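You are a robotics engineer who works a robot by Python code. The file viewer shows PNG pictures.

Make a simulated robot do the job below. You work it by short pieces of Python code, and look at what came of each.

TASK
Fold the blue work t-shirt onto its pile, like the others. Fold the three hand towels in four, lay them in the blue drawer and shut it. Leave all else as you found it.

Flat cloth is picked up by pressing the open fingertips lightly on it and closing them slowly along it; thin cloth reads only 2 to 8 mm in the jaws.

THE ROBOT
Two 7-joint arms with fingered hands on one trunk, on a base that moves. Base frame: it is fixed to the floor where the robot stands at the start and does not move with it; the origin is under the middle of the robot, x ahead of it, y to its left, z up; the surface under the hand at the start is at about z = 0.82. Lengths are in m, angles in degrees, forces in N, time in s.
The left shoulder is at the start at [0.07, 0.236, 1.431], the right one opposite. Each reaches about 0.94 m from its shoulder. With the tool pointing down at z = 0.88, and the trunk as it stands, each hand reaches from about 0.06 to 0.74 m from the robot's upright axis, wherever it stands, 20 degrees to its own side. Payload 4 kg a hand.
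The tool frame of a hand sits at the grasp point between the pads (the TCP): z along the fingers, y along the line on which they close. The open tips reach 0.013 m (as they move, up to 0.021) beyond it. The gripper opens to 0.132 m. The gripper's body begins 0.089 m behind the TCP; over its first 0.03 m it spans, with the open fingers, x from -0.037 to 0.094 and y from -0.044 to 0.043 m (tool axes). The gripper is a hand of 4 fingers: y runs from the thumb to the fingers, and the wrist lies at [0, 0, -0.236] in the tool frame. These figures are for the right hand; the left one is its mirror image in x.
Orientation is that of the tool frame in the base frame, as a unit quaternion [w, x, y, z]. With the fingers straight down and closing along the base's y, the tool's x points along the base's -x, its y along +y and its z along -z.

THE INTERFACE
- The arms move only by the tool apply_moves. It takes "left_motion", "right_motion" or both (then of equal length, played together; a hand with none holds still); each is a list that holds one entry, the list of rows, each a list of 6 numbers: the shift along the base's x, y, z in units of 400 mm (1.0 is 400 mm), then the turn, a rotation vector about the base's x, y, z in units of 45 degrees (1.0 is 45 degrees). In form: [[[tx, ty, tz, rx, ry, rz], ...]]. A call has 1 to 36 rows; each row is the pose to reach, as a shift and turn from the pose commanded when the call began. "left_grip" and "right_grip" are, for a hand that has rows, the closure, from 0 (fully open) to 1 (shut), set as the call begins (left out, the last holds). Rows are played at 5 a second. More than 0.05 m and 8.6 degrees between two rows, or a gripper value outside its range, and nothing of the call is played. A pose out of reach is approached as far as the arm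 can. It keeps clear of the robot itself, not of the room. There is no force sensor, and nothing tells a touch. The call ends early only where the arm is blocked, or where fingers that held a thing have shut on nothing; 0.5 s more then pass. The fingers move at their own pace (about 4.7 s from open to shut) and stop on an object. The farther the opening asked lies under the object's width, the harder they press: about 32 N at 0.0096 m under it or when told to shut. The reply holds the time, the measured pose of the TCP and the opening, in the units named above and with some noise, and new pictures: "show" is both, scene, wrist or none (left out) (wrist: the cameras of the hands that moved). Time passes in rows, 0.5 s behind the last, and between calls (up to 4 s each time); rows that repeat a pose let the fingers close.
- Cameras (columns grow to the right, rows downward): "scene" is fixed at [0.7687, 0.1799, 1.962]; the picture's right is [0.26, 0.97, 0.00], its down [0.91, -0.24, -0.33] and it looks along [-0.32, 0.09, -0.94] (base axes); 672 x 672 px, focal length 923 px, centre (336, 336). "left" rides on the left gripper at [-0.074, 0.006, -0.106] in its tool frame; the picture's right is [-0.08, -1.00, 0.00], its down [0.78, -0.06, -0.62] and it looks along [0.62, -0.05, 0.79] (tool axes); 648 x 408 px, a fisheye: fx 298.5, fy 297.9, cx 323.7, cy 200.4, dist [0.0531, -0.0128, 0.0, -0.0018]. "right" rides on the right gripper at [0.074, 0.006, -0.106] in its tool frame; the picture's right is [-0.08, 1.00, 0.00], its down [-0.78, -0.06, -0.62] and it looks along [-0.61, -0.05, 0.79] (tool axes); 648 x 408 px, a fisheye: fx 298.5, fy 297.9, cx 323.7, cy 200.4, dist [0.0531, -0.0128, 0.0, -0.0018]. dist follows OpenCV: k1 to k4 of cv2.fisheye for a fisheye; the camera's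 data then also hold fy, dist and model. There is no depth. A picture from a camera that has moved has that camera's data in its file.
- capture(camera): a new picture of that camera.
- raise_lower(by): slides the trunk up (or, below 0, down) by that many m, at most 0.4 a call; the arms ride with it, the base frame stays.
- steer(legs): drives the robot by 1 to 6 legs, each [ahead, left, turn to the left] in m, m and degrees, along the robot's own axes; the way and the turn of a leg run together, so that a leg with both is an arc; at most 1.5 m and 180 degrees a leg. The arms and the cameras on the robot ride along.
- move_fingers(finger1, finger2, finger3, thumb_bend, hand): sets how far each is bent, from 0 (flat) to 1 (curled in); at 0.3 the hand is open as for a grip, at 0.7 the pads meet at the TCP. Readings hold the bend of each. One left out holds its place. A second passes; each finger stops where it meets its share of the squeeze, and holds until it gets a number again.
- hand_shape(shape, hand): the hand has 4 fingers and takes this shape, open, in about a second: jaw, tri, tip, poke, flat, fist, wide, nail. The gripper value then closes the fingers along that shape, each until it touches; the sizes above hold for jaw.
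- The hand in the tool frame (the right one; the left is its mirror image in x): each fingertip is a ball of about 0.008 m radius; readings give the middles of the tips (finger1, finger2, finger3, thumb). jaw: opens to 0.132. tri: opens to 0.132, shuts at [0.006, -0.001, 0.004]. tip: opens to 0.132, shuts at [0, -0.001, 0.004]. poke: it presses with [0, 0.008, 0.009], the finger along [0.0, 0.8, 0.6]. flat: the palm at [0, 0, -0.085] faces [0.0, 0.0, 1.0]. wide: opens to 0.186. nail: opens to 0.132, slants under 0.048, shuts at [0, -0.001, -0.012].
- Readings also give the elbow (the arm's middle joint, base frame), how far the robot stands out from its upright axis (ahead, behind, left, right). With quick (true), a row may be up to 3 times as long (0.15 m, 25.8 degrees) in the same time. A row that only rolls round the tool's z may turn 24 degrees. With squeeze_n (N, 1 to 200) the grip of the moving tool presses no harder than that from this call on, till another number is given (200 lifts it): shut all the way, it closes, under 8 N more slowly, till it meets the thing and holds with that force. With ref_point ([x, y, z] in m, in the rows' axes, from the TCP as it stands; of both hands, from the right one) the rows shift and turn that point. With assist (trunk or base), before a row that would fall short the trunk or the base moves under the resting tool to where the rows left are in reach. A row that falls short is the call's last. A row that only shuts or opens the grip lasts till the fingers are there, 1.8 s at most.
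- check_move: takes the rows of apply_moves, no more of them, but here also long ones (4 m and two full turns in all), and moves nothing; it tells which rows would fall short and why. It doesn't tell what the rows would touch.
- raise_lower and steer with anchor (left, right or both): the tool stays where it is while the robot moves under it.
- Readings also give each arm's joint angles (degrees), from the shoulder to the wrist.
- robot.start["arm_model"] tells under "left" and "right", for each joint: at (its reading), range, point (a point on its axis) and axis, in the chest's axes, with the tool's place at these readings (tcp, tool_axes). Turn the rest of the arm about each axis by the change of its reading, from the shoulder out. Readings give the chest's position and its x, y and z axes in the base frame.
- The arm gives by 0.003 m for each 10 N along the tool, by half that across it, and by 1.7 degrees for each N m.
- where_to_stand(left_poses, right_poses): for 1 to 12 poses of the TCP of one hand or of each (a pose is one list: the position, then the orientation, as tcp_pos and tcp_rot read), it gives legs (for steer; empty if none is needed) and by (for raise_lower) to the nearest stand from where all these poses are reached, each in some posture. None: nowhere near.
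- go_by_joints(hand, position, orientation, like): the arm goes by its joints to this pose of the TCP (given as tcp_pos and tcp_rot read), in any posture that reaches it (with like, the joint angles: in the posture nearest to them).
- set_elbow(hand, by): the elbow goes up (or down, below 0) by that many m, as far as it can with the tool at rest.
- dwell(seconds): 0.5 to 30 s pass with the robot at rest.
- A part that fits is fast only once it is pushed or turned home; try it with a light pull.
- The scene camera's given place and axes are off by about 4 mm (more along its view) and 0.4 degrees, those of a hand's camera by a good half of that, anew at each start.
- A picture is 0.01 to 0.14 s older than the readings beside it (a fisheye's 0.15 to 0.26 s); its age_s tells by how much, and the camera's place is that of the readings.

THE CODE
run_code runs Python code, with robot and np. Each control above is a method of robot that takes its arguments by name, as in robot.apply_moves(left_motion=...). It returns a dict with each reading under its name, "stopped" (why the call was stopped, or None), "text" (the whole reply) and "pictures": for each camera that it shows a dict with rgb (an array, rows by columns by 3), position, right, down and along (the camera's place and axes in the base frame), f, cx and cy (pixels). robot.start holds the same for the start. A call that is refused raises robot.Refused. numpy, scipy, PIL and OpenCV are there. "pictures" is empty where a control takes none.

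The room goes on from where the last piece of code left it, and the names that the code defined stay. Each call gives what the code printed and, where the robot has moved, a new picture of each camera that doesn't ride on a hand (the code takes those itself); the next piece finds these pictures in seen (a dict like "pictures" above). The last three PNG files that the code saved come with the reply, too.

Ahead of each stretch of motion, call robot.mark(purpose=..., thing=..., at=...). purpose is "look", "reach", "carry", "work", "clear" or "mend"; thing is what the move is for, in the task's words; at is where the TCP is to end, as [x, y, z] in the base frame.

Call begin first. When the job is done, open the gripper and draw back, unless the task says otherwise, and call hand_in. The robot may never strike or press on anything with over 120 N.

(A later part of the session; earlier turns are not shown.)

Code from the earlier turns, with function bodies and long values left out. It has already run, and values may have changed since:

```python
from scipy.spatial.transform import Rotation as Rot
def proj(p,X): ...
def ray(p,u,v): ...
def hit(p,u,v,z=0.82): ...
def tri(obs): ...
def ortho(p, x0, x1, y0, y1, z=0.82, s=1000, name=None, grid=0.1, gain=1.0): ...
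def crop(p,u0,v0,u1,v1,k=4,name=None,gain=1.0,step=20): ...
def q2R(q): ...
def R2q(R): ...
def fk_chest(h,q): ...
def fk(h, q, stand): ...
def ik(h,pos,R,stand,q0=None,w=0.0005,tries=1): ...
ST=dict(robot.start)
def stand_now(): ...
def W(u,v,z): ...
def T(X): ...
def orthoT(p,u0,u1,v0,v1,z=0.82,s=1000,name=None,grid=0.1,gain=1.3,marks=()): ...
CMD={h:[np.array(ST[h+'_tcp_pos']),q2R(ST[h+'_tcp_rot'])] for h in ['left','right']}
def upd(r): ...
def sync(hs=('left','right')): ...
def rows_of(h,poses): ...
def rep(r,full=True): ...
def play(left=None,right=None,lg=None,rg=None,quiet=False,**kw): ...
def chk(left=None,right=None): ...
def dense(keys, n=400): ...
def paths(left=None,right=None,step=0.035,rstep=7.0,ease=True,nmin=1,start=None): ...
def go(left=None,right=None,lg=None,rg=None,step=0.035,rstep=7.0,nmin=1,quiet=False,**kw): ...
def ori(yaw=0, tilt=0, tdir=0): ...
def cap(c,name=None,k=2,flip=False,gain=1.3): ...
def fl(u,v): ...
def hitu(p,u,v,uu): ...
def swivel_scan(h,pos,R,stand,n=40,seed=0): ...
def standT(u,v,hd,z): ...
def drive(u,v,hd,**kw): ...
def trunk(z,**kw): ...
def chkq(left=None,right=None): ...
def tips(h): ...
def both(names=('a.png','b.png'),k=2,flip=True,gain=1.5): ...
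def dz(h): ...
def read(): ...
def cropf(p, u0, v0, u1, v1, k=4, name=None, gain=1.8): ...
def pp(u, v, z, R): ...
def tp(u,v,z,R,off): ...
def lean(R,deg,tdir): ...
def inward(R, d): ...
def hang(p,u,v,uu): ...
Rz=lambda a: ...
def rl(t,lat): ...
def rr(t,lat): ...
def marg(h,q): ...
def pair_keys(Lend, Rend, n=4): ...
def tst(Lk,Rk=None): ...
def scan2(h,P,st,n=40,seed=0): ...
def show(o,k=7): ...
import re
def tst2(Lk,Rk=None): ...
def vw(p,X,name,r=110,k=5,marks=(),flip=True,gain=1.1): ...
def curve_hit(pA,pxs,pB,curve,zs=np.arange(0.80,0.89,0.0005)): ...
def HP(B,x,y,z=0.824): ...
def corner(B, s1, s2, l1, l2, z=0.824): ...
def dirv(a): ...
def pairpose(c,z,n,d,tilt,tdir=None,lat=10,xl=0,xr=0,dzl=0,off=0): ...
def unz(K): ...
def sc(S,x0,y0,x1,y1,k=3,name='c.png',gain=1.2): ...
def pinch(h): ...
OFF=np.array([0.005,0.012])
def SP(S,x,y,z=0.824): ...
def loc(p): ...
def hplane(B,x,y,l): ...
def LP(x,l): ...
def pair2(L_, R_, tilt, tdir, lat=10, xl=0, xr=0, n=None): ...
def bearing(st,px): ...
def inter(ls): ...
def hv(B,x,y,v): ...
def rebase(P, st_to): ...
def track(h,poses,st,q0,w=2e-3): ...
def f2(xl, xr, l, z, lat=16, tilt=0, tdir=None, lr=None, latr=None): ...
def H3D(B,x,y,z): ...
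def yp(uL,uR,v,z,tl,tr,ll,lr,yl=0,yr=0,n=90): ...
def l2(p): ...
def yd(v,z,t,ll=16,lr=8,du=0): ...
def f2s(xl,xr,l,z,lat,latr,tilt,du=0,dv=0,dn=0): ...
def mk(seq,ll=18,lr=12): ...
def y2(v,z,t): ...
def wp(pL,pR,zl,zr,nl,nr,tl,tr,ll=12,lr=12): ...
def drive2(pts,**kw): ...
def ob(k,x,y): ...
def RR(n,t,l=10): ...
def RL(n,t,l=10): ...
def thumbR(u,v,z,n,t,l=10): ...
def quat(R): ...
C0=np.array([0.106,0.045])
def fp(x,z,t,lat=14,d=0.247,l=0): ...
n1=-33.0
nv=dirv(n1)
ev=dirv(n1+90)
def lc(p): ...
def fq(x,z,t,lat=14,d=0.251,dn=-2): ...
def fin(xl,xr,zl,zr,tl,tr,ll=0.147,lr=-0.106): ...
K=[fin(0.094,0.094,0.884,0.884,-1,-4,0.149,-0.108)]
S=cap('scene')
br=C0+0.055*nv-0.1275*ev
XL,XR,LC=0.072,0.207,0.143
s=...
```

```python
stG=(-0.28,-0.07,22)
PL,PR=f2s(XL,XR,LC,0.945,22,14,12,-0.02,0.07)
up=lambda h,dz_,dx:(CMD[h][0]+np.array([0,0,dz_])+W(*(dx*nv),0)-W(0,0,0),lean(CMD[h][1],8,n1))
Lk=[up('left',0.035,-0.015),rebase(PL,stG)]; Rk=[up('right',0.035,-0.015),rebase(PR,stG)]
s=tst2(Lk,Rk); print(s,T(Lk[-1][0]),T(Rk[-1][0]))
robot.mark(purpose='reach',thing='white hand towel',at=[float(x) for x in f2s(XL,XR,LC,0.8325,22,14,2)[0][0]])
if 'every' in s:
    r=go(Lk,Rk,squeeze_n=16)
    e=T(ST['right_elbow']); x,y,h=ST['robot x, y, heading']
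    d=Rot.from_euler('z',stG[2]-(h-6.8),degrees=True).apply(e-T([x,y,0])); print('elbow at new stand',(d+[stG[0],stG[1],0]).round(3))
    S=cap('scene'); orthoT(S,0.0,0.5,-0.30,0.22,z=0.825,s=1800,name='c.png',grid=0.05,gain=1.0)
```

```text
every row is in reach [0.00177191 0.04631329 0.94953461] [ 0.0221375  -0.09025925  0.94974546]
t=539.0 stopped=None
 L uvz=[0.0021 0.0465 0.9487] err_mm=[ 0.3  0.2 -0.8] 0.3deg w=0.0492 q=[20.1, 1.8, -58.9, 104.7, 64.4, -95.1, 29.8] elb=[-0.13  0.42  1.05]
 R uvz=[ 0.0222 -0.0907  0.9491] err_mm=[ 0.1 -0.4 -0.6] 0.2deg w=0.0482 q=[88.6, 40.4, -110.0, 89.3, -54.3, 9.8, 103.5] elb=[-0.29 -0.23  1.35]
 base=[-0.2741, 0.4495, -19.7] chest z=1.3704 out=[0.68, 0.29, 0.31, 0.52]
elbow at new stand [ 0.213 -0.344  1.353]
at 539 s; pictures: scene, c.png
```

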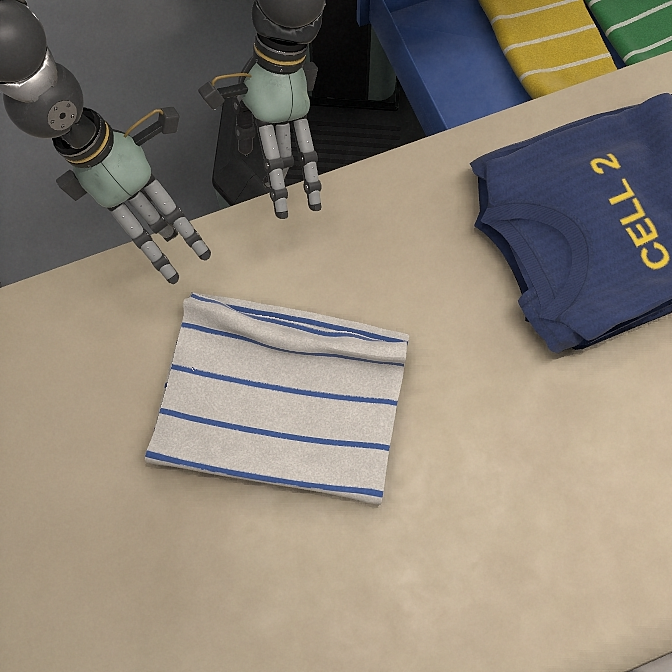

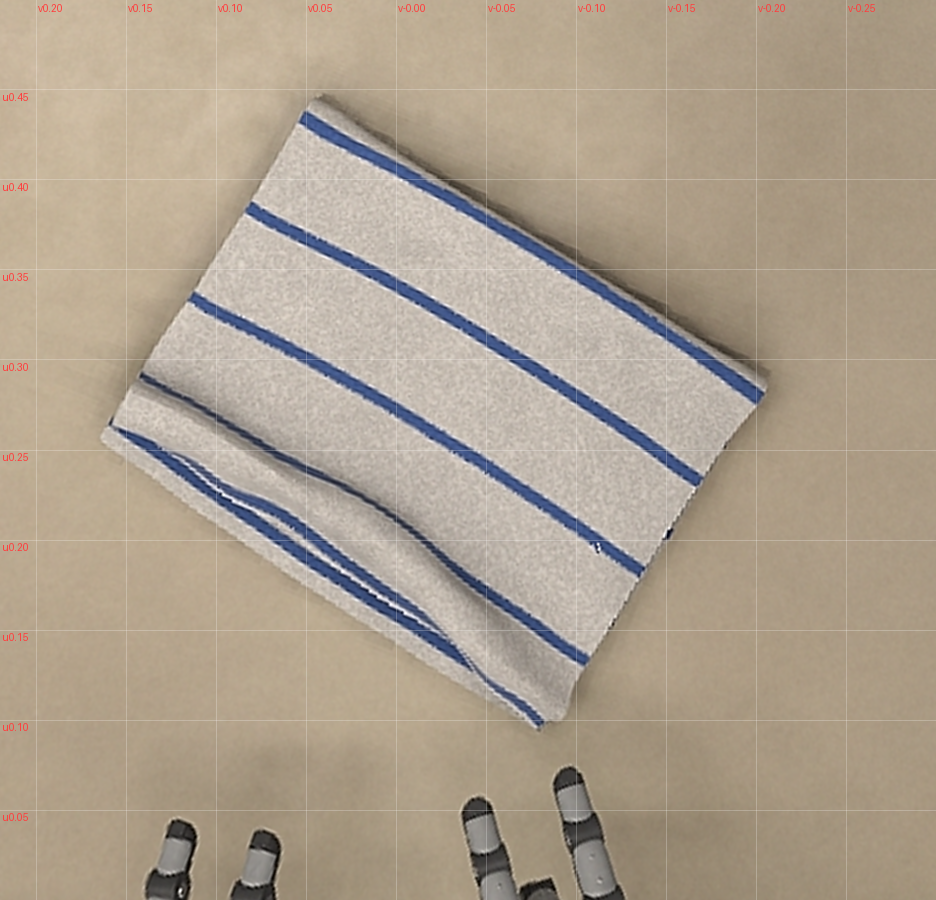

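```python
for nm,p in dict(hl=(0.256,0.165),hr=(0.095,-0.079),fl_=(0.447,0.043),fr=(0.291,-0.208),s3l=(0.335,0.115),s3r=(0.182,-0.138),arch_foot=(0.222,0.0)).items(): print(nm,loc(np.array(p)-OFF))
r=drive(*stG)
B1,B2=both(gain=1.1)
```

```text
hl [0.0078 0.297 ]
hr [0.0057 0.0047]
fl_ [0.2344 0.2988]
fr [0.2403 0.0033]
s3l [0.1013 0.2981]
s3r [0.1108 0.0026]
arch_foot [0.0691 0.1402]
t=542.2 stopped=None
 L uvz=[0.1972 0.0483 0.9484] err_mm=[0. 0. 0.] 0.0deg w=0.0492 q=[20.1, 1.8, -58.9, 104.7, 64.4, -95.1, 29.8] elb=[-0.17  0.2   1.05]
 R uvz=[ 0.3124 -0.0286  0.949 ] err_mm=[0. 0. 0.] 0.0deg w=0.0482 q=[88.5, 40.4, -110.0, 89.2, -54.3, 9.8, 103.4] elb=[ 0.21 -0.36  1.35]
 base=[-0.0969, 0.0724, 28.0] chest z=1.3701 out=[0.68, 0.29, 0.3, 0.52]
 leg [ 0.152 -0.396 48.5  ] stand uv [-0.281 -0.076  0.   ] 21.2
at 542 s; pictures: scene, a.png, b.png
```

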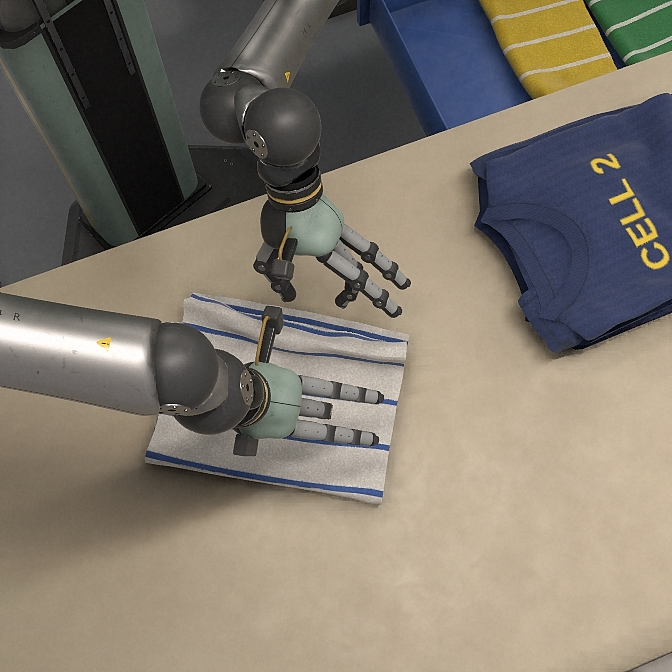

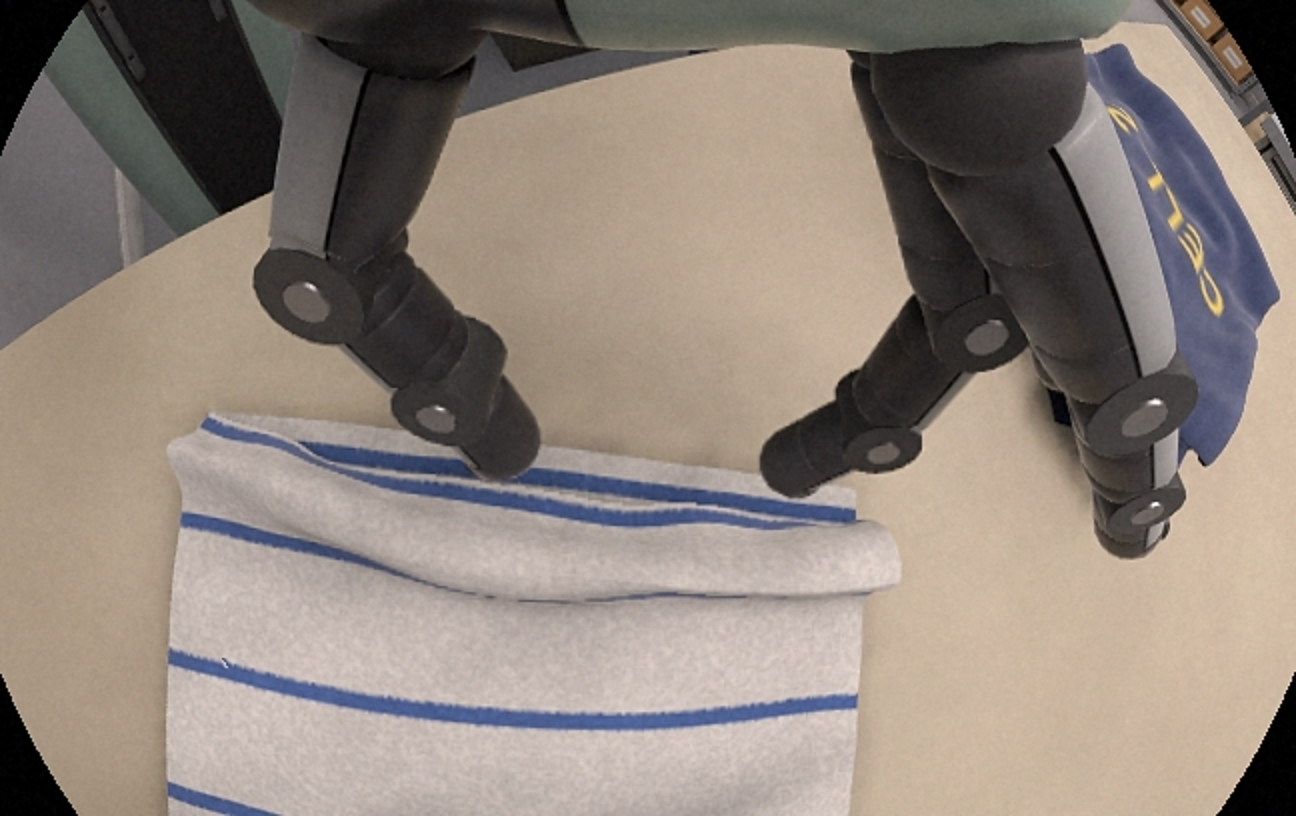

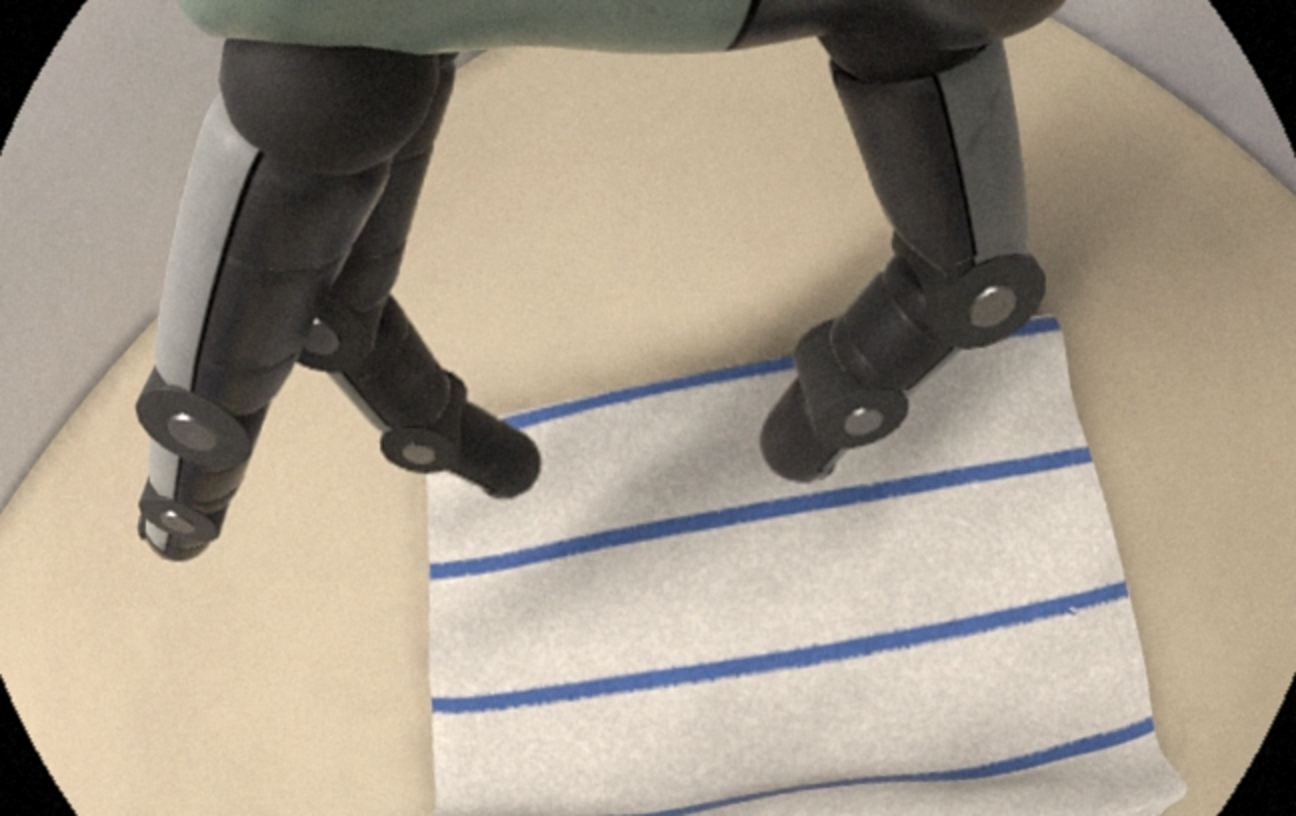

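```python
print('L near',loc(HP(B1,170,657,0.828)),'far',loc(HP(B1,857,701,0.828)),'hem corners',loc(HP(B1,210,412,0.823)),loc(HP(B1,855,489,0.822)))
print('R near',loc(HP(B2,1089,455,0.828)),loc(HP(B2,1126,588,0.828)),'far',loc(HP(B2,431,572,0.828)),loc(HP(B2,433,705,0.828)))
print('fold',loc(HP(B2,1057,316,0.83)),loc(HP(B2,700,372,0.83)))
for z in (0.83,0.845): print('arch back',loc(HP(B1,520,600,z)),'stripe2 R cam',loc(HP(B2,820,787,z)))
XL,XR,LC=0.080,0.212,0.143
K=[f2s(XL,XR,LC,0.90,22,14,7,-0.006,0.025),f2s(XL,XR,LC,0.868,22,14,3),f2s(XL,XR,LC,0.85,22,14,2)]
print(tst2(*unz(K+[f2s(XL,XR,LC,0.8325,22,14,2)])))
```

```text
L near [0.1077 0.0027] far [0.1008 0.3031] hem corners [-0.0016  0.0021] [0.0023 0.3028]
R near [0.1693 0.0023] [0.1092 0.0017] far [0.1599 0.3007] [0.1002 0.3003]
fold [ 0.2383 -0.0068] [0.2369 0.1693]
arch back [0.0606 0.1535] stripe2 R cam [0.059  0.1434]
arch back [0.0599 0.1539] stripe2 R cam [0.0624 0.1444]
every row is in reach
at 542 s; pictures: scene
```

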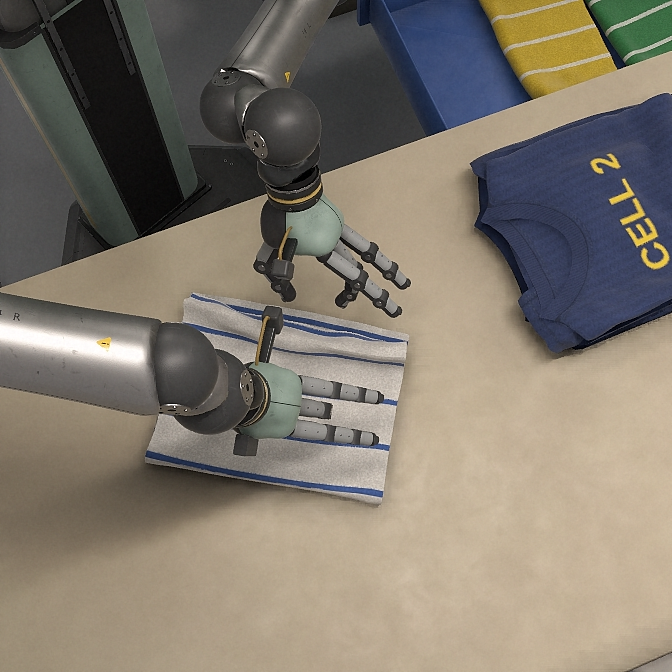

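```python
XL,XR,LC=0.076,0.209,0.147
K=[f2s(XL,XR,LC,0.90,22,14,7,-0.006,0.025),f2s(XL,XR,LC,0.868,22,14,3),f2s(XL,XR,LC,0.847,22,14,2)]
r=go(*unz(K),step=0.028,quiet=True)
r=go(*unz([f2s(XL,XR,LC,0.8325,22,14,2)]),step=0.008)
for h in ('left','right'): print([loc(t) for t in tips(h)])
B1,B2=both(gain=1.1)
```

```text
t=547.1 stopped=None
 L uvz=[ 0.2244 -0.0093  0.84  ] err_mm=[-0.5 -0.2  2.9] 0.3deg w=0.0495 q=[13.1, -6.0, -35.1, 84.2, -30.0, -74.3, 101.7] elb=[-0.19  0.16  1.04]
 R uvz=[ 0.3396 -0.0816  0.8401] err_mm=[0.7 1.6 2.8] 0.2deg w=0.0482 q=[79.0, 29.9, -116.2, 62.9, -54.7, 18.9, 91.5] elb=[ 0.21 -0.3   1.3 ]
 base=[-0.0969, 0.0724, 28.0] chest z=1.3705 out=[0.69, 0.29, 0.3, 0.47]
[array([0.0913, 0.2474, 0.8633]), array([0.076 , 0.1778, 0.8367]), array([0.0487, 0.2475, 0.8457]), array([0.0743, 0.1132, 0.8359])]
[array([0.191 , 0.249 , 0.8602]), array([0.2091, 0.1811, 0.8361]), array([0.2355, 0.2514, 0.8501]), array([0.2084, 0.1146, 0.8353])]
at 547 s; pictures: scene, a.png, b.png
```

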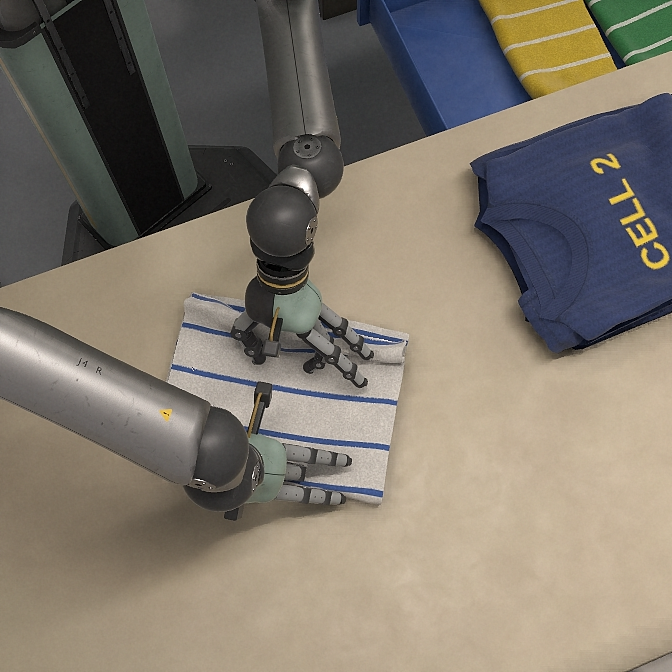

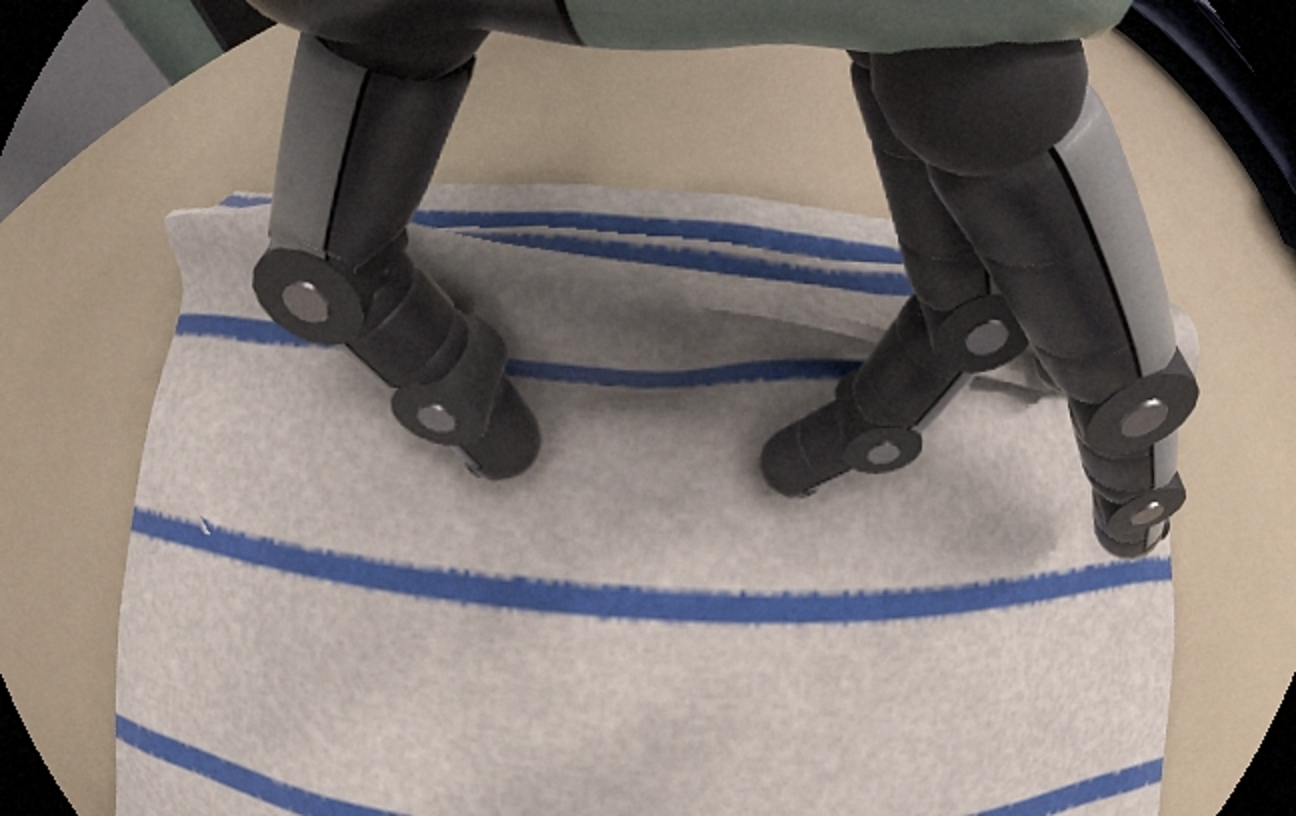

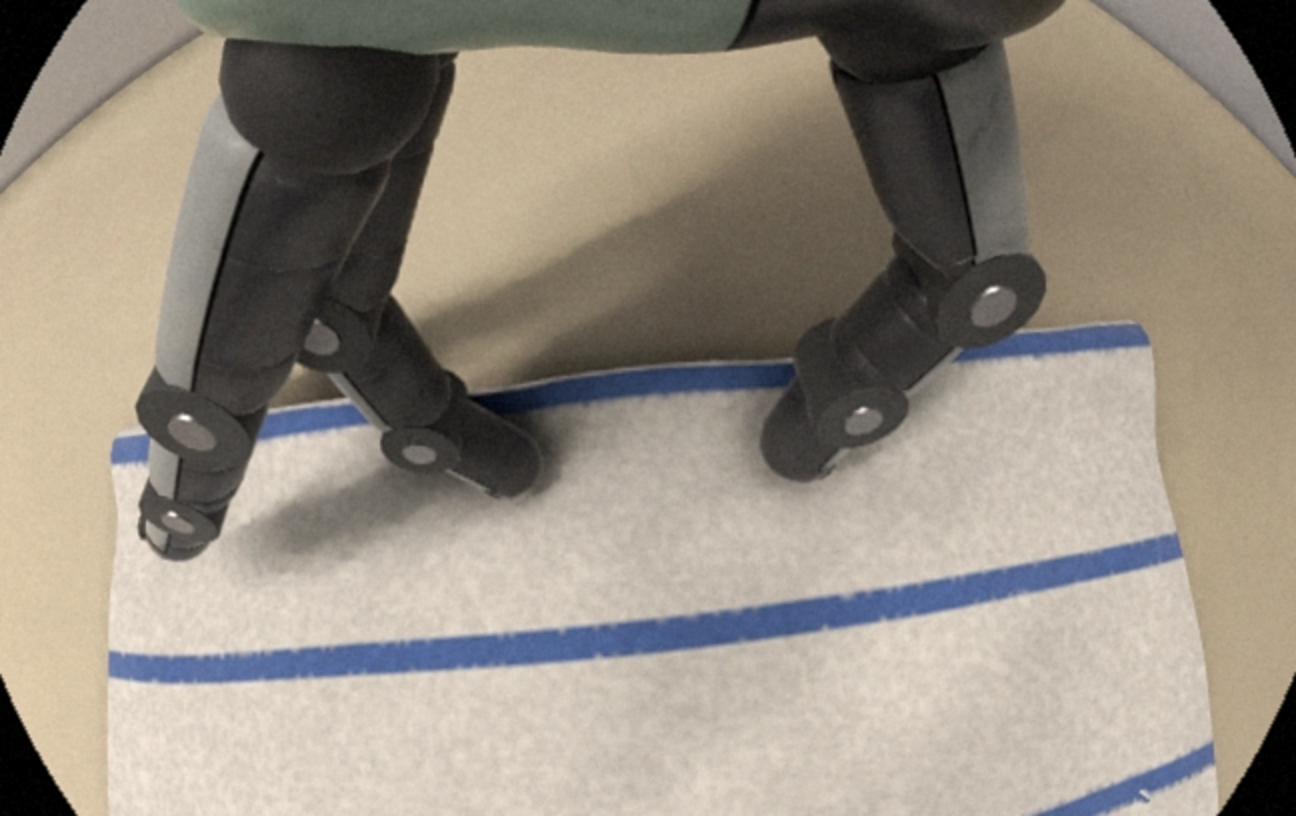

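```python
r=play([tuple(CMD['left'])]*9,[tuple(CMD['right'])]*9,lg=1.0,rg=1.0,squeeze_n=16)
B1,B2=both(gain=1.1)
```

```text
t=551.8 stopped=None
 L uvz=[ 0.2252 -0.0079  0.8407] err_mm=[0.4 1.2 3.6] 0.8deg w=0.0069 q=[13.4, -5.6, -35.9, 84.5, -29.4, -74.5, 101.9] elb=[-0.19  0.16  1.04]
 R uvz=[ 0.3398 -0.0805  0.8401] err_mm=[0.8 2.7 2.8] 0.2deg w=0.0069 q=[79.0, 29.7, -116.3, 62.6, -54.8, 19.1, 91.3] elb=[ 0.21 -0.29  1.3 ]
 base=[-0.0969, 0.0724, 28.0] chest z=1.3703 out=[0.67, 0.29, 0.3, 0.47]
at 552 s; pictures: scene, a.png, b.png
```

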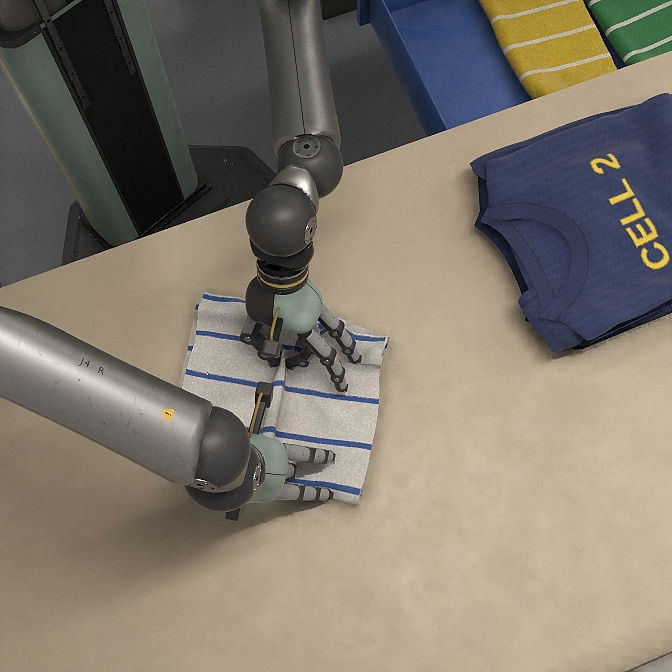

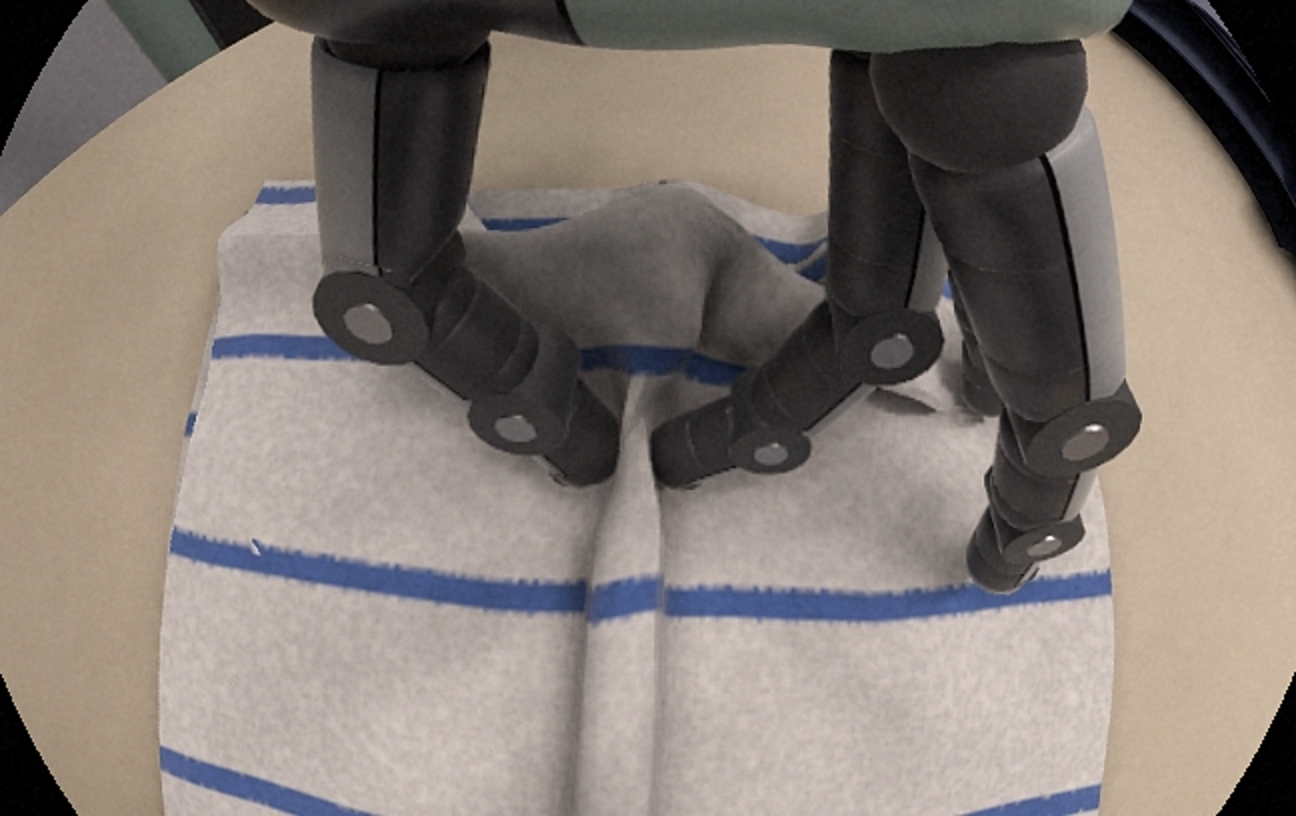

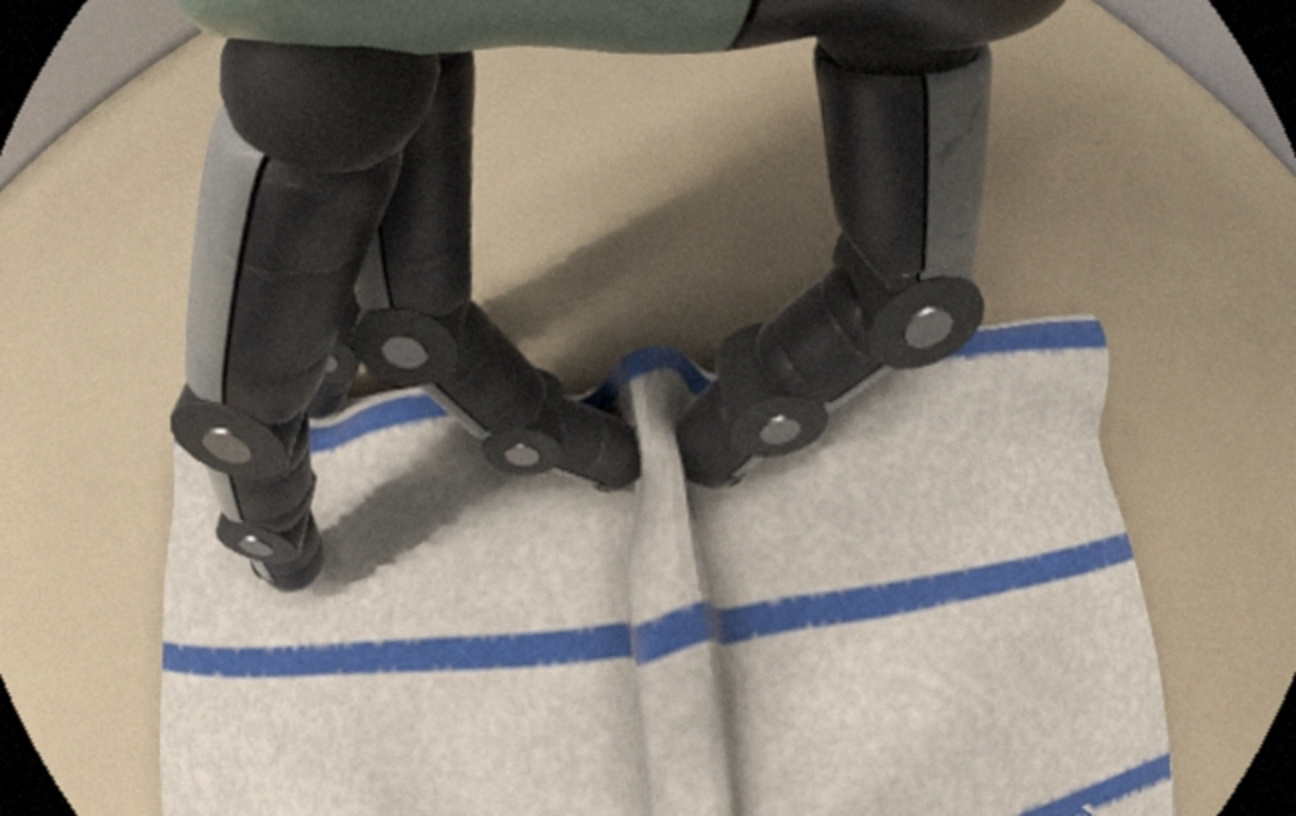

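```python
st=stand_now()
def mk2(seq,ll=22,lr=14): 
    Lk=[f2s(XL,XR,LC+dl,z,ll,lr,tl,du,dv,dn)[0] for z,dl,tl,tr,du,dv,dn in seq]
    Rk=[f2s(XL,XR,LC+dl,z,ll,lr,tr,du,dv,dn)[1] for z,dl,tl,tr,du,dv,dn in seq]
    return Lk,Rk
C={'a':((0.87,0.0,3,3,0,0.003,0),(0.92,0.02,6,4,0,0.015,0),(0.985,0.04,12,8,-0.01,0.05,0)),
   'b':((0.87,0.005,5,3,0,0.005,0),(0.92,0.03,12,6,0,0.02,0),(0.985,0.05,20,12,-0.01,0.06,0)),
   'c':((0.87,0.005,4,3,0,0.005,0),(0.92,0.025,8,5,-0.005,0.03,0),(0.985,0.04,14,9,-0.03,0.09,0))}
for nm,seq in C.items():
    Lk,Rk=mk2(seq); print(nm,[round(min(a[2][1] for a in scan2('right',k,st,n=14)),3) for k in Rk],tst2(Lk,Rk))
```

```text
a [np.float64(-0.321), np.float64(-0.307), np.float64(-0.297)] left hand would fall short: row 5, 6, 7 (row 5: joint 5, 7 at its end (1 is at the shoulder); short by 0.031 m and 2.0 degrees)
b [np.float64(-0.313), np.float64(-0.303), np.float64(-0.3)] every row is in reach
c [np.float64(-0.313), np.float64(-0.298), np.float64(-0.277)] left hand would fall short: row 4, 5, 6, 7 (row 4: the arm would meet the robot's body; short by 0.011 m and 1.0 degrees)
at 552 s; pictures: scene
```

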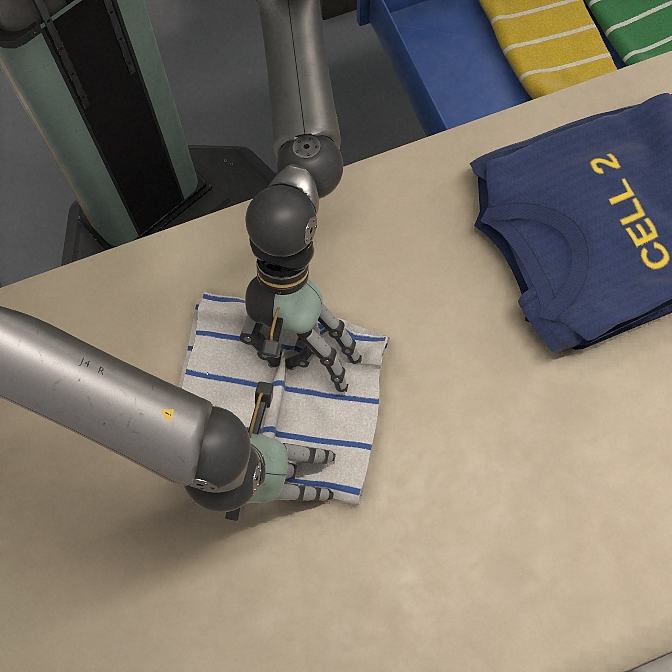

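```python
Lk,Rk=mk2(C['b'])
robot.mark(purpose='work',thing='white hand towel',at=[float(x) for x in Lk[-1][0]])
r=go(Lk,Rk,step=0.022)
B1,B2=both(gain=1.2)
S=cap('scene'); sc(S,200,270,480,540,k=3,name='c.png')
```

```text
t=554.9 stopped=None
 L uvz=[0.2413 0.0932 0.9894] err_mm=[0.  1.6 0. ] 0.1deg w=0.0056 q=[16.6, -2.4, -31.2, 106.5, -32.3, -94.4, 95.7] elb=[-0.18  0.19  1.05]
 R uvz=[0.3557 0.0188 0.9895] err_mm=[ 0.   0.8 -0.2] 0.3deg w=0.0063 q=[91.7, 31.1, -108.7, 75.7, -58.6, 17.4, 101.1] elb=[ 0.22 -0.3   1.37]
 base=[-0.0969, 0.0724, 28.0] chest z=1.3704 out=[0.72, 0.29, 0.3, 0.47]
at 556 s; pictures: scene, a.png, b.png, c.png
```

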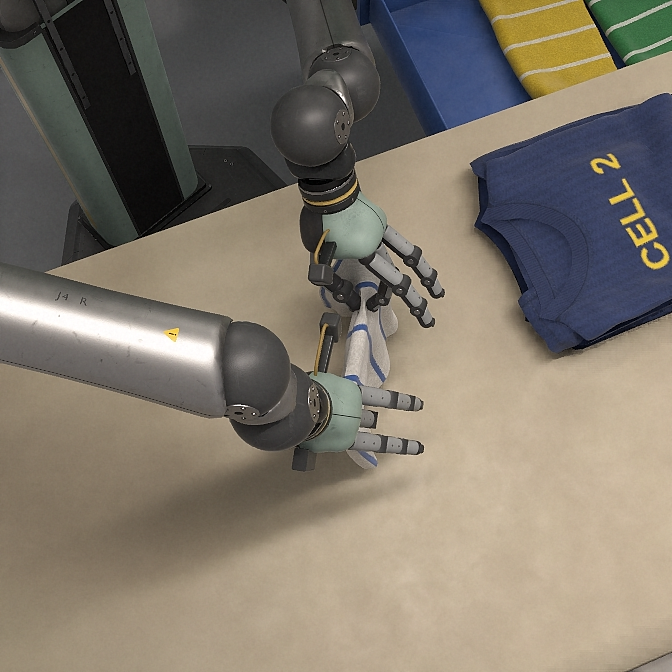

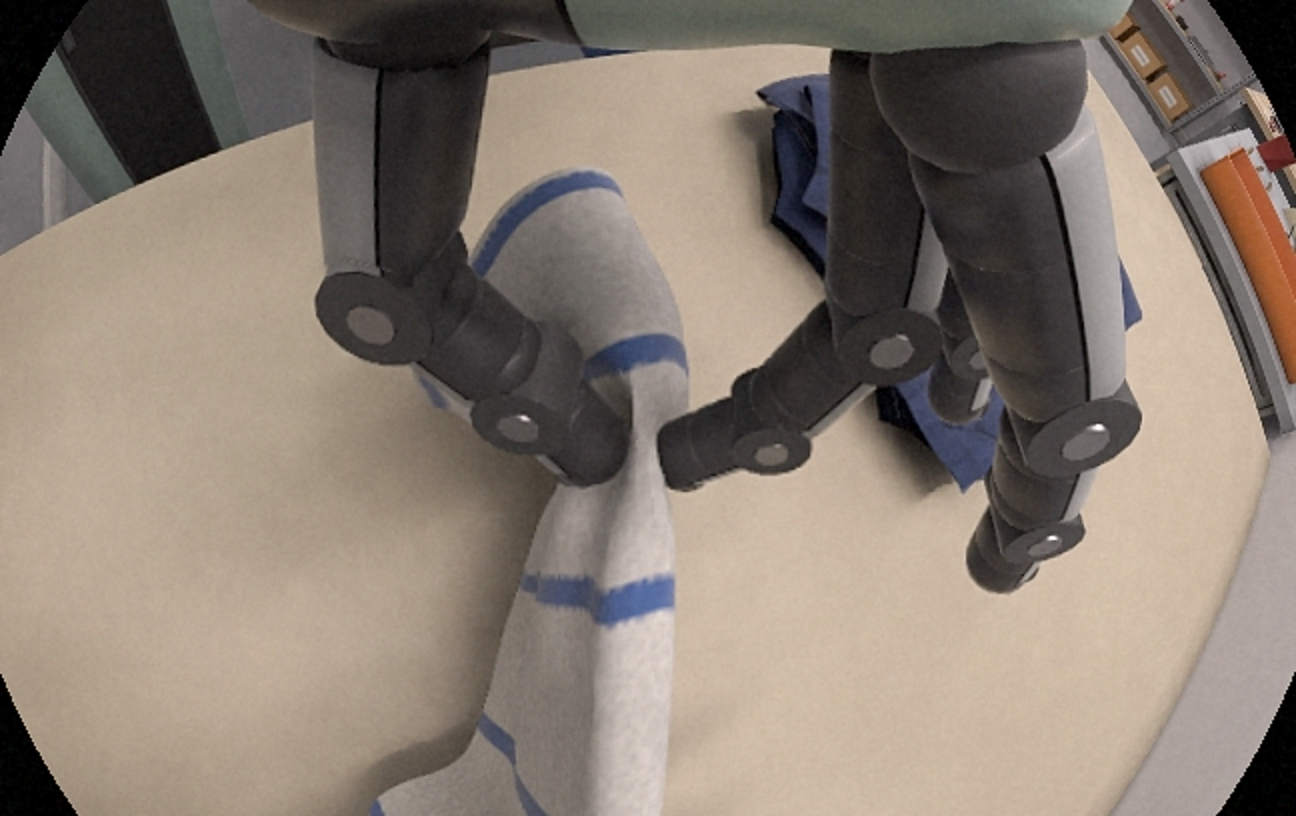

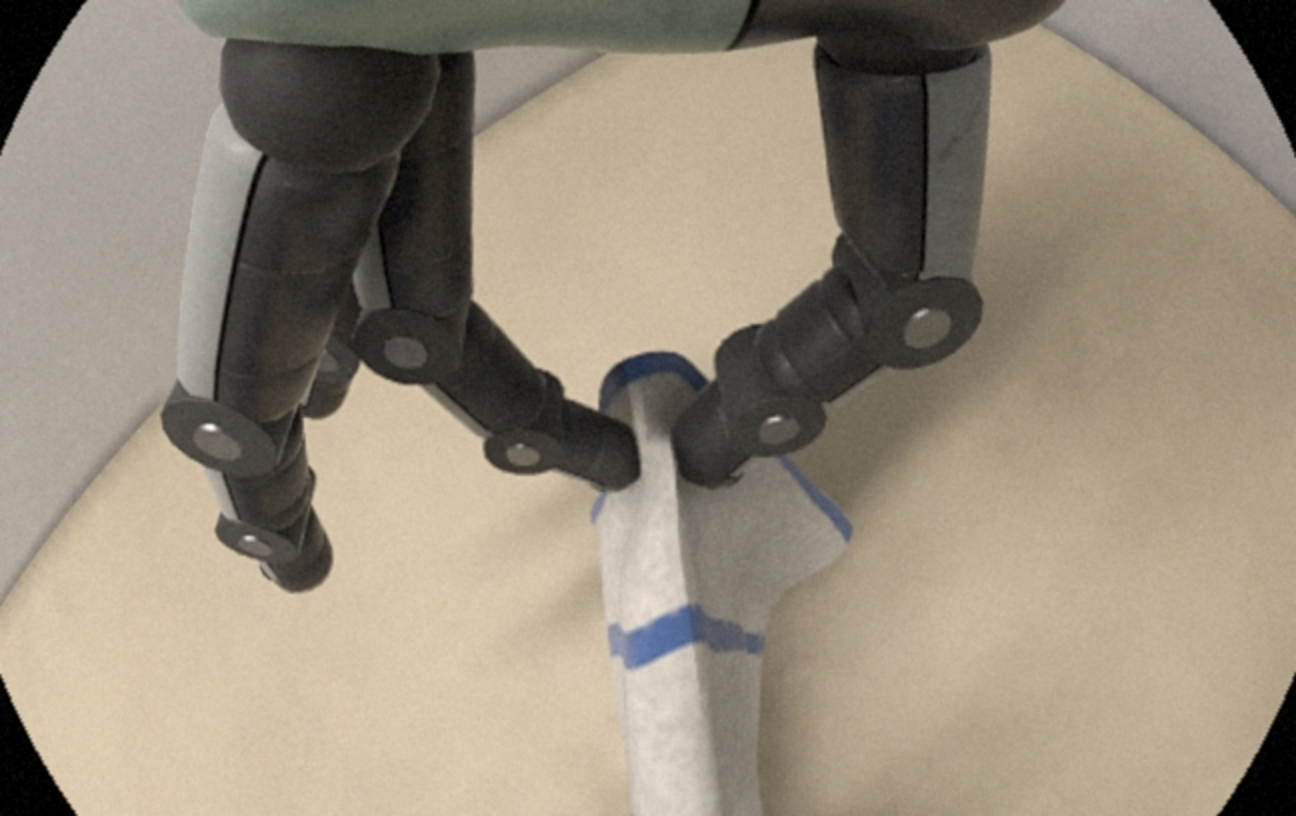

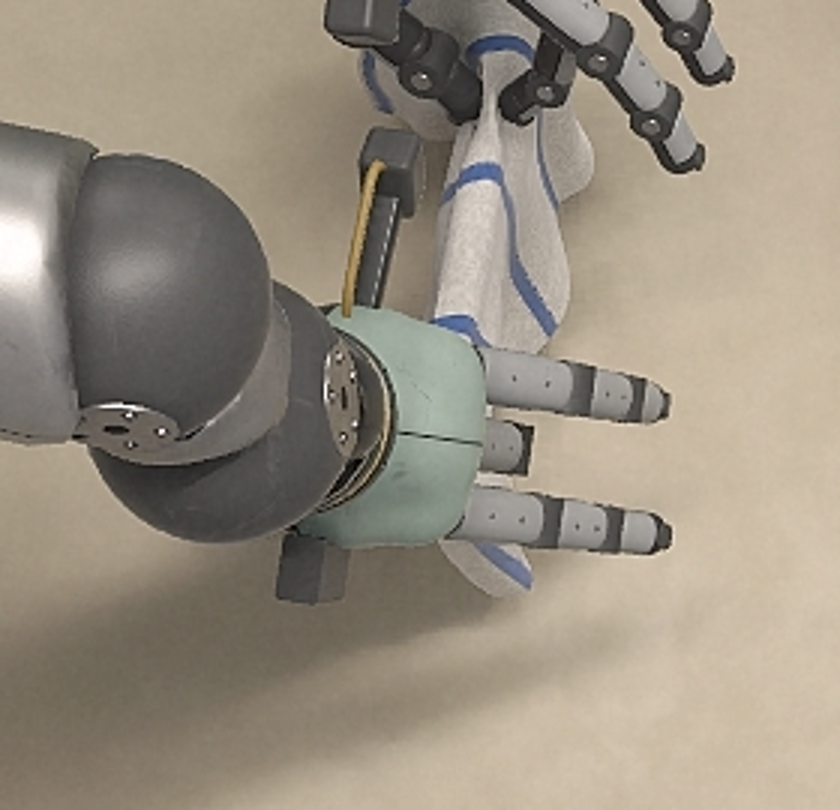

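```python
def y3(v,z,t,ll=24,lr=10,du=0,dzl=0):
    return pp(-0.220+du,v,z+dzl,RL(90,t+2,ll)),pp(-0.087+du,v,z,RR(90,t-2,lr))
SW=[(0.26,0.985,14),(0.268,0.88,0),(0.33,0.84,-6),(0.40,0.812,-10),(0.455,0.778,-12),(0.512,0.752,-12)]
for stq,tz in (((-0.25,-0.06,76),1.37),((-0.22,-0.03,82),1.37),((-0.22,-0.06,85),1.35)):
    s=standT(*stq,tz); print(stq,tz)
    for i,h in enumerate(('left','right')):
        for a in SW:
            o=scan2(h,y3(*a)[i],s,n=14); b=max(o,key=lambda a:a[0]) if o else None
            print('  ',h,a,len(o),(round(b[0]),b[1].round(0).tolist(),b[2].round(2).tolist()) if b else None)
```

```text
(-0.25, -0.06, 76) 1.37
   left (0.26, 0.985, 14) 0 None
   left (0.268, 0.88, 0) 9 (18, [-20.0, -3.0, -27.0, 126.0, 60.0, -97.0, -22.0], [-0.45, -0.03, 1.04])
   left (0.33, 0.84, -6) 8 (18, [29.0, 40.0, -58.0, 108.0, -66.0, -30.0, 145.0], [-0.62, 0.26, 1.13])
   left (0.4, 0.812, -10) 7 (19, [38.0, 36.0, -62.0, 88.0, -65.0, -18.0, 137.0], [-0.59, 0.3, 1.15])
   left (0.455, 0.778, -12) 8 (20, [43.0, 28.0, -64.0, 67.0, -64.0, -10.0, 127.0], [-0.54, 0.32, 1.15])
   left (0.512, 0.752, -12) 8 (21, [32.0, 1.0, 11.0, 40.0, -63.0, -68.0, 66.0], [-0.42, 0.27, 1.09])
   right (0.26, 0.985, 14) 2 (2, [77.0, 38.0, -94.0, 137.0, -77.0, -26.0, 170.0], [0.25, 0.18, 1.3])
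   right (0.268, 0.88, 0) 10 (7, [60.0, 34.0, -88.0, 113.0, -77.0, -22.0, 150.0], [0.22, 0.16, 1.22])
   right (0.33, 0.84, -6) 10 (6, [59.0, 25.0, -86.0, 89.0, -78.0, -15.0, 136.0], [0.18, 0.19, 1.2])
   right (0.4, 0.812, -10) 10 (10, [17.0, -11.0, -15.0, 74.0, 18.0, -105.0, -13.0], [-0.05, 0.09, 1.06])
   right (0.455, 0.778, -12) 9 (11, [35.0, -12.0, -1.0, 41.0, -33.0, -92.0, 29.0], [-0.02, 0.18, 1.11])
   right (0.512, 0.752, -12) 0 None
(-0.22, -0.03, 82) 1.37
   left (0.26, 0.985, 14) 0 None
   left (0.268, 0.88, 0) 10 (16, [32.0, 44.0, -71.0, 128.0, -63.0, -41.0, 154.0], [-0.64, 0.25, 1.15])
   left (0.33, 0.84, -6) 8 (18, [31.0, 40.0, -63.0, 110.0, -66.0, -29.0, 144.0], [-0.62, 0.25, 1.13])
   left (0.4, 0.812, -10) 7 (18, [38.0, 34.0, -65.0, 91.0, -66.0, -19.0, 136.0], [-0.58, 0.29, 1.14])
   left (0.455, 0.778, -12) 8 (18, [43.0, 27.0, -65.0, 70.0, -66.0, -12.0, 125.0], [-0.54, 0.31, 1.14])
   left (0.512, 0.752, -12) 8 (18, [48.0, 17.0, -65.0, 44.0, -66.0, -7.0, 111.0], [-0.48, 0.34, 1.15])
   right (0.26, 0.985, 14) 0 None
   right (0.268, 0.88, 0) 10 (9, [59.0, 38.0, -92.0, 122.0, -75.0, -26.0, 161.0], [0.24, 0.23, 1.22])
   right (0.33, 0.84, -6) 10 (8, [56.0, 31.0, -86.0, 100.0, -76.0, -18.0, 146.0], [0.21, 0.24, 1.2])
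   right (0.4, 0.812, -10) 10 (7, [8.0, -13.0, -4.0, 86.0, -9.0, -108.0, 9.0], [-0.05, 0.09, 1.04])
   right (0.455, 0.778, -12) 9 (11, [22.0, -12.0, -12.0, 62.0, 30.0, -100.0, -21.0], [-0.03, 0.17, 1.07])
   right (0.512, 0.752, -12) 9 (15, [44.0, -8.0, -4.0, 22.0, -38.0, -78.0, 38.0], [0.01, 0.27, 1.15])
(-0.22, -0.06, 85) 1.35
   left (0.26, 0.985, 14) 0 None
   left (0.268, 0.88, 0) 10 (13, [37.0, 40.0, -68.0, 125.0, -71.0, -36.0, 157.0], [-0.63, 0.22, 1.13])
   left (0.33, 0.84, -6) 8 (12, [36.0, 35.0, -61.0, 106.0, -72.0, -27.0, 144.0], [-0.61, 0.23, 1.12])
   left (0.4, 0.812, -10) 6 (13, [43.0, 29.0, -64.0, 84.0, -71.0, -17.0, 134.0], [-0.57, 0.27, 1.13])
   left (0.455, 0.778, -12) 8 (13, [47.0, 20.0, -64.0, 61.0, -71.0, -12.0, 121.0], [-0.52, 0.29, 1.13])
   left (0.512, 0.752, -12) 8 (21, [40.0, -1.0, -0.0, 29.0, -63.0, -63.0, 67.0], [-0.42, 0.27, 1.11])
   right (0.26, 0.985, 14) 0 None
   right (0.268, 0.88, 0) 3 (9, [64.0, 40.0, -91.0, 122.0, -75.0, -22.0, 162.0], [0.24, 0.22, 1.22])
   right (0.33, 0.84, -6) 3 (8, [60.0, 33.0, -86.0, 100.0, -76.0, -14.0, 148.0], [0.21, 0.24, 1.2])
   right (0.4, 0.812, -10) 9 (5, [11.0, -11.0, -4.0, 86.0, 1.0, -110.0, 3.0], [-0.04, 0.09, 1.02])
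   right (0.455, 0.778, -12) 9 (12, [25.0, -11.0, -9.0, 61.0, 31.0, -102.0, -21.0], [-0.03, 0.16, 1.06])
   right (0.512, 0.752, -12) 9 (16, [46.0, -7.0, 1.0, 22.0, -33.0, -81.0, 33.0], [0.01, 0.26, 1.13])
at 556 s; pictures: none, as the robot has not moved
```

```python
def sweep(t0=14,t1=-10):
    return [y3(0.275,0.975,t0),y3(0.275,0.885,t0-8),y3(0.335,0.84,(t0-8+t1)/2),y3(0.40,0.81,t1+2),y3(0.455,0.777,t1),y3(0.492,0.753,t1),y3(0.514,0.755,t1)]
def tryst(stq,K,dzz=0):
    Lk=[(rebase(k[0],stq)[0]+[0,0,dzz],rebase(k[0],stq)[1]) for k in K]; Rk=[(rebase(k[1],stq)[0]+[0,0,dzz],rebase(k[1],stq)[1]) for k in K]
    o=paths(Lk,Rk,step=0.04,rstep=8); n=len(o['left'])
    s=chkq(o['left'][:36],o['right'][:36]); s=re.sub(r'; (another posture|the last pose).*?in reach\)',')',s); return n,s[:230]
for stq in [(-0.25,-0.06,76),(-0.30,-0.04,68),(-0.36,-0.02,62),(-0.22,-0.07,82),(-0.18,-0.07,88),(-0.42,0.0,55),(-0.30,-0.07,76),(-0.36,-0.04,72)]:
    print(stq,*tryst(stq,sweep()))
```

```text
(-0.25, -0.06, 76) 18 left hand would fall short: row 8, 9, 14, 15, 16, 17, 18 (row 8: the arm would meet the robot's body; short by 0.01 m and 3.0 degrees) | right hand would fall short: row 17, 18 (row 17: joint 3 at its end (1 is at the shoulder); s
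(-0.3, -0.04, 68) 17 left hand would fall short: row 7, 9, 10, 11, 12, 13, 14, 15, 16, 17 (row 7: joint 4 at its end (1 is at the shoulder); short by 0.008 m and 1.0 degrees) | right hand would fall short: row 16, 17 (row 16: joint 3 at its end (1 is 
(-0.36, -0.02, 62) 17 left hand would fall short: row 11 (row 11: the arm would meet the robot's body; short by 0.037 m and 3.0 degrees) | right hand would fall short: row 15, 16, 17 (row 15: joint 3 at its end (1 is at the shoulder); short by 0.009 m 
(-0.22, -0.07, 82) 18 left hand would fall short: row 14, 15, 16, 17, 18 (row 14: the arm would meet the robot's body; short by 0.038 m and 3.0 degrees) | right hand would fall short: row 17, 18 (row 17: joint 3 at its end (1 is at the shoulder); short
(-0.18, -0.07, 88) 18 left hand would fall short: row 14, 15, 16, 17, 18 (row 14: the arm would meet the robot's body; short by 0.02 m and 2.0 degrees) | right hand would fall short: row 8, 9, 18 (row 8: joint 5, 7 at its end (1 is at the shoulder); sh
(-0.42, 0.0, 55) 16 right hand would fall short: row 14, 15, 16 (row 14: joint 3 at its end (1 is at the shoulder); short by 0.027 m and 1.0 degrees)
(-0.3, -0.07, 76) 17 left hand would fall short: row 10, 11, 12, 13, 14, 15, 16, 17 (row 10: the arm would meet the robot's body; short by 0.012 m and 1.0 degrees) | right hand would fall short: row 16, 17 (row 16: joint 3 at its end (1 is at the shou
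(-0.36, -0.04, 72) 17 left hand would fall short: row 10, 11, 12, 13, 14, 15, 16, 17 (row 10: the arm would meet the robot's body; short by 0.012 m and 1.0 degrees) | right hand would fall short: row 16, 17 (row 16: joint 3 at its end (1 is at the shou
at 556 s; pictures: scene
```

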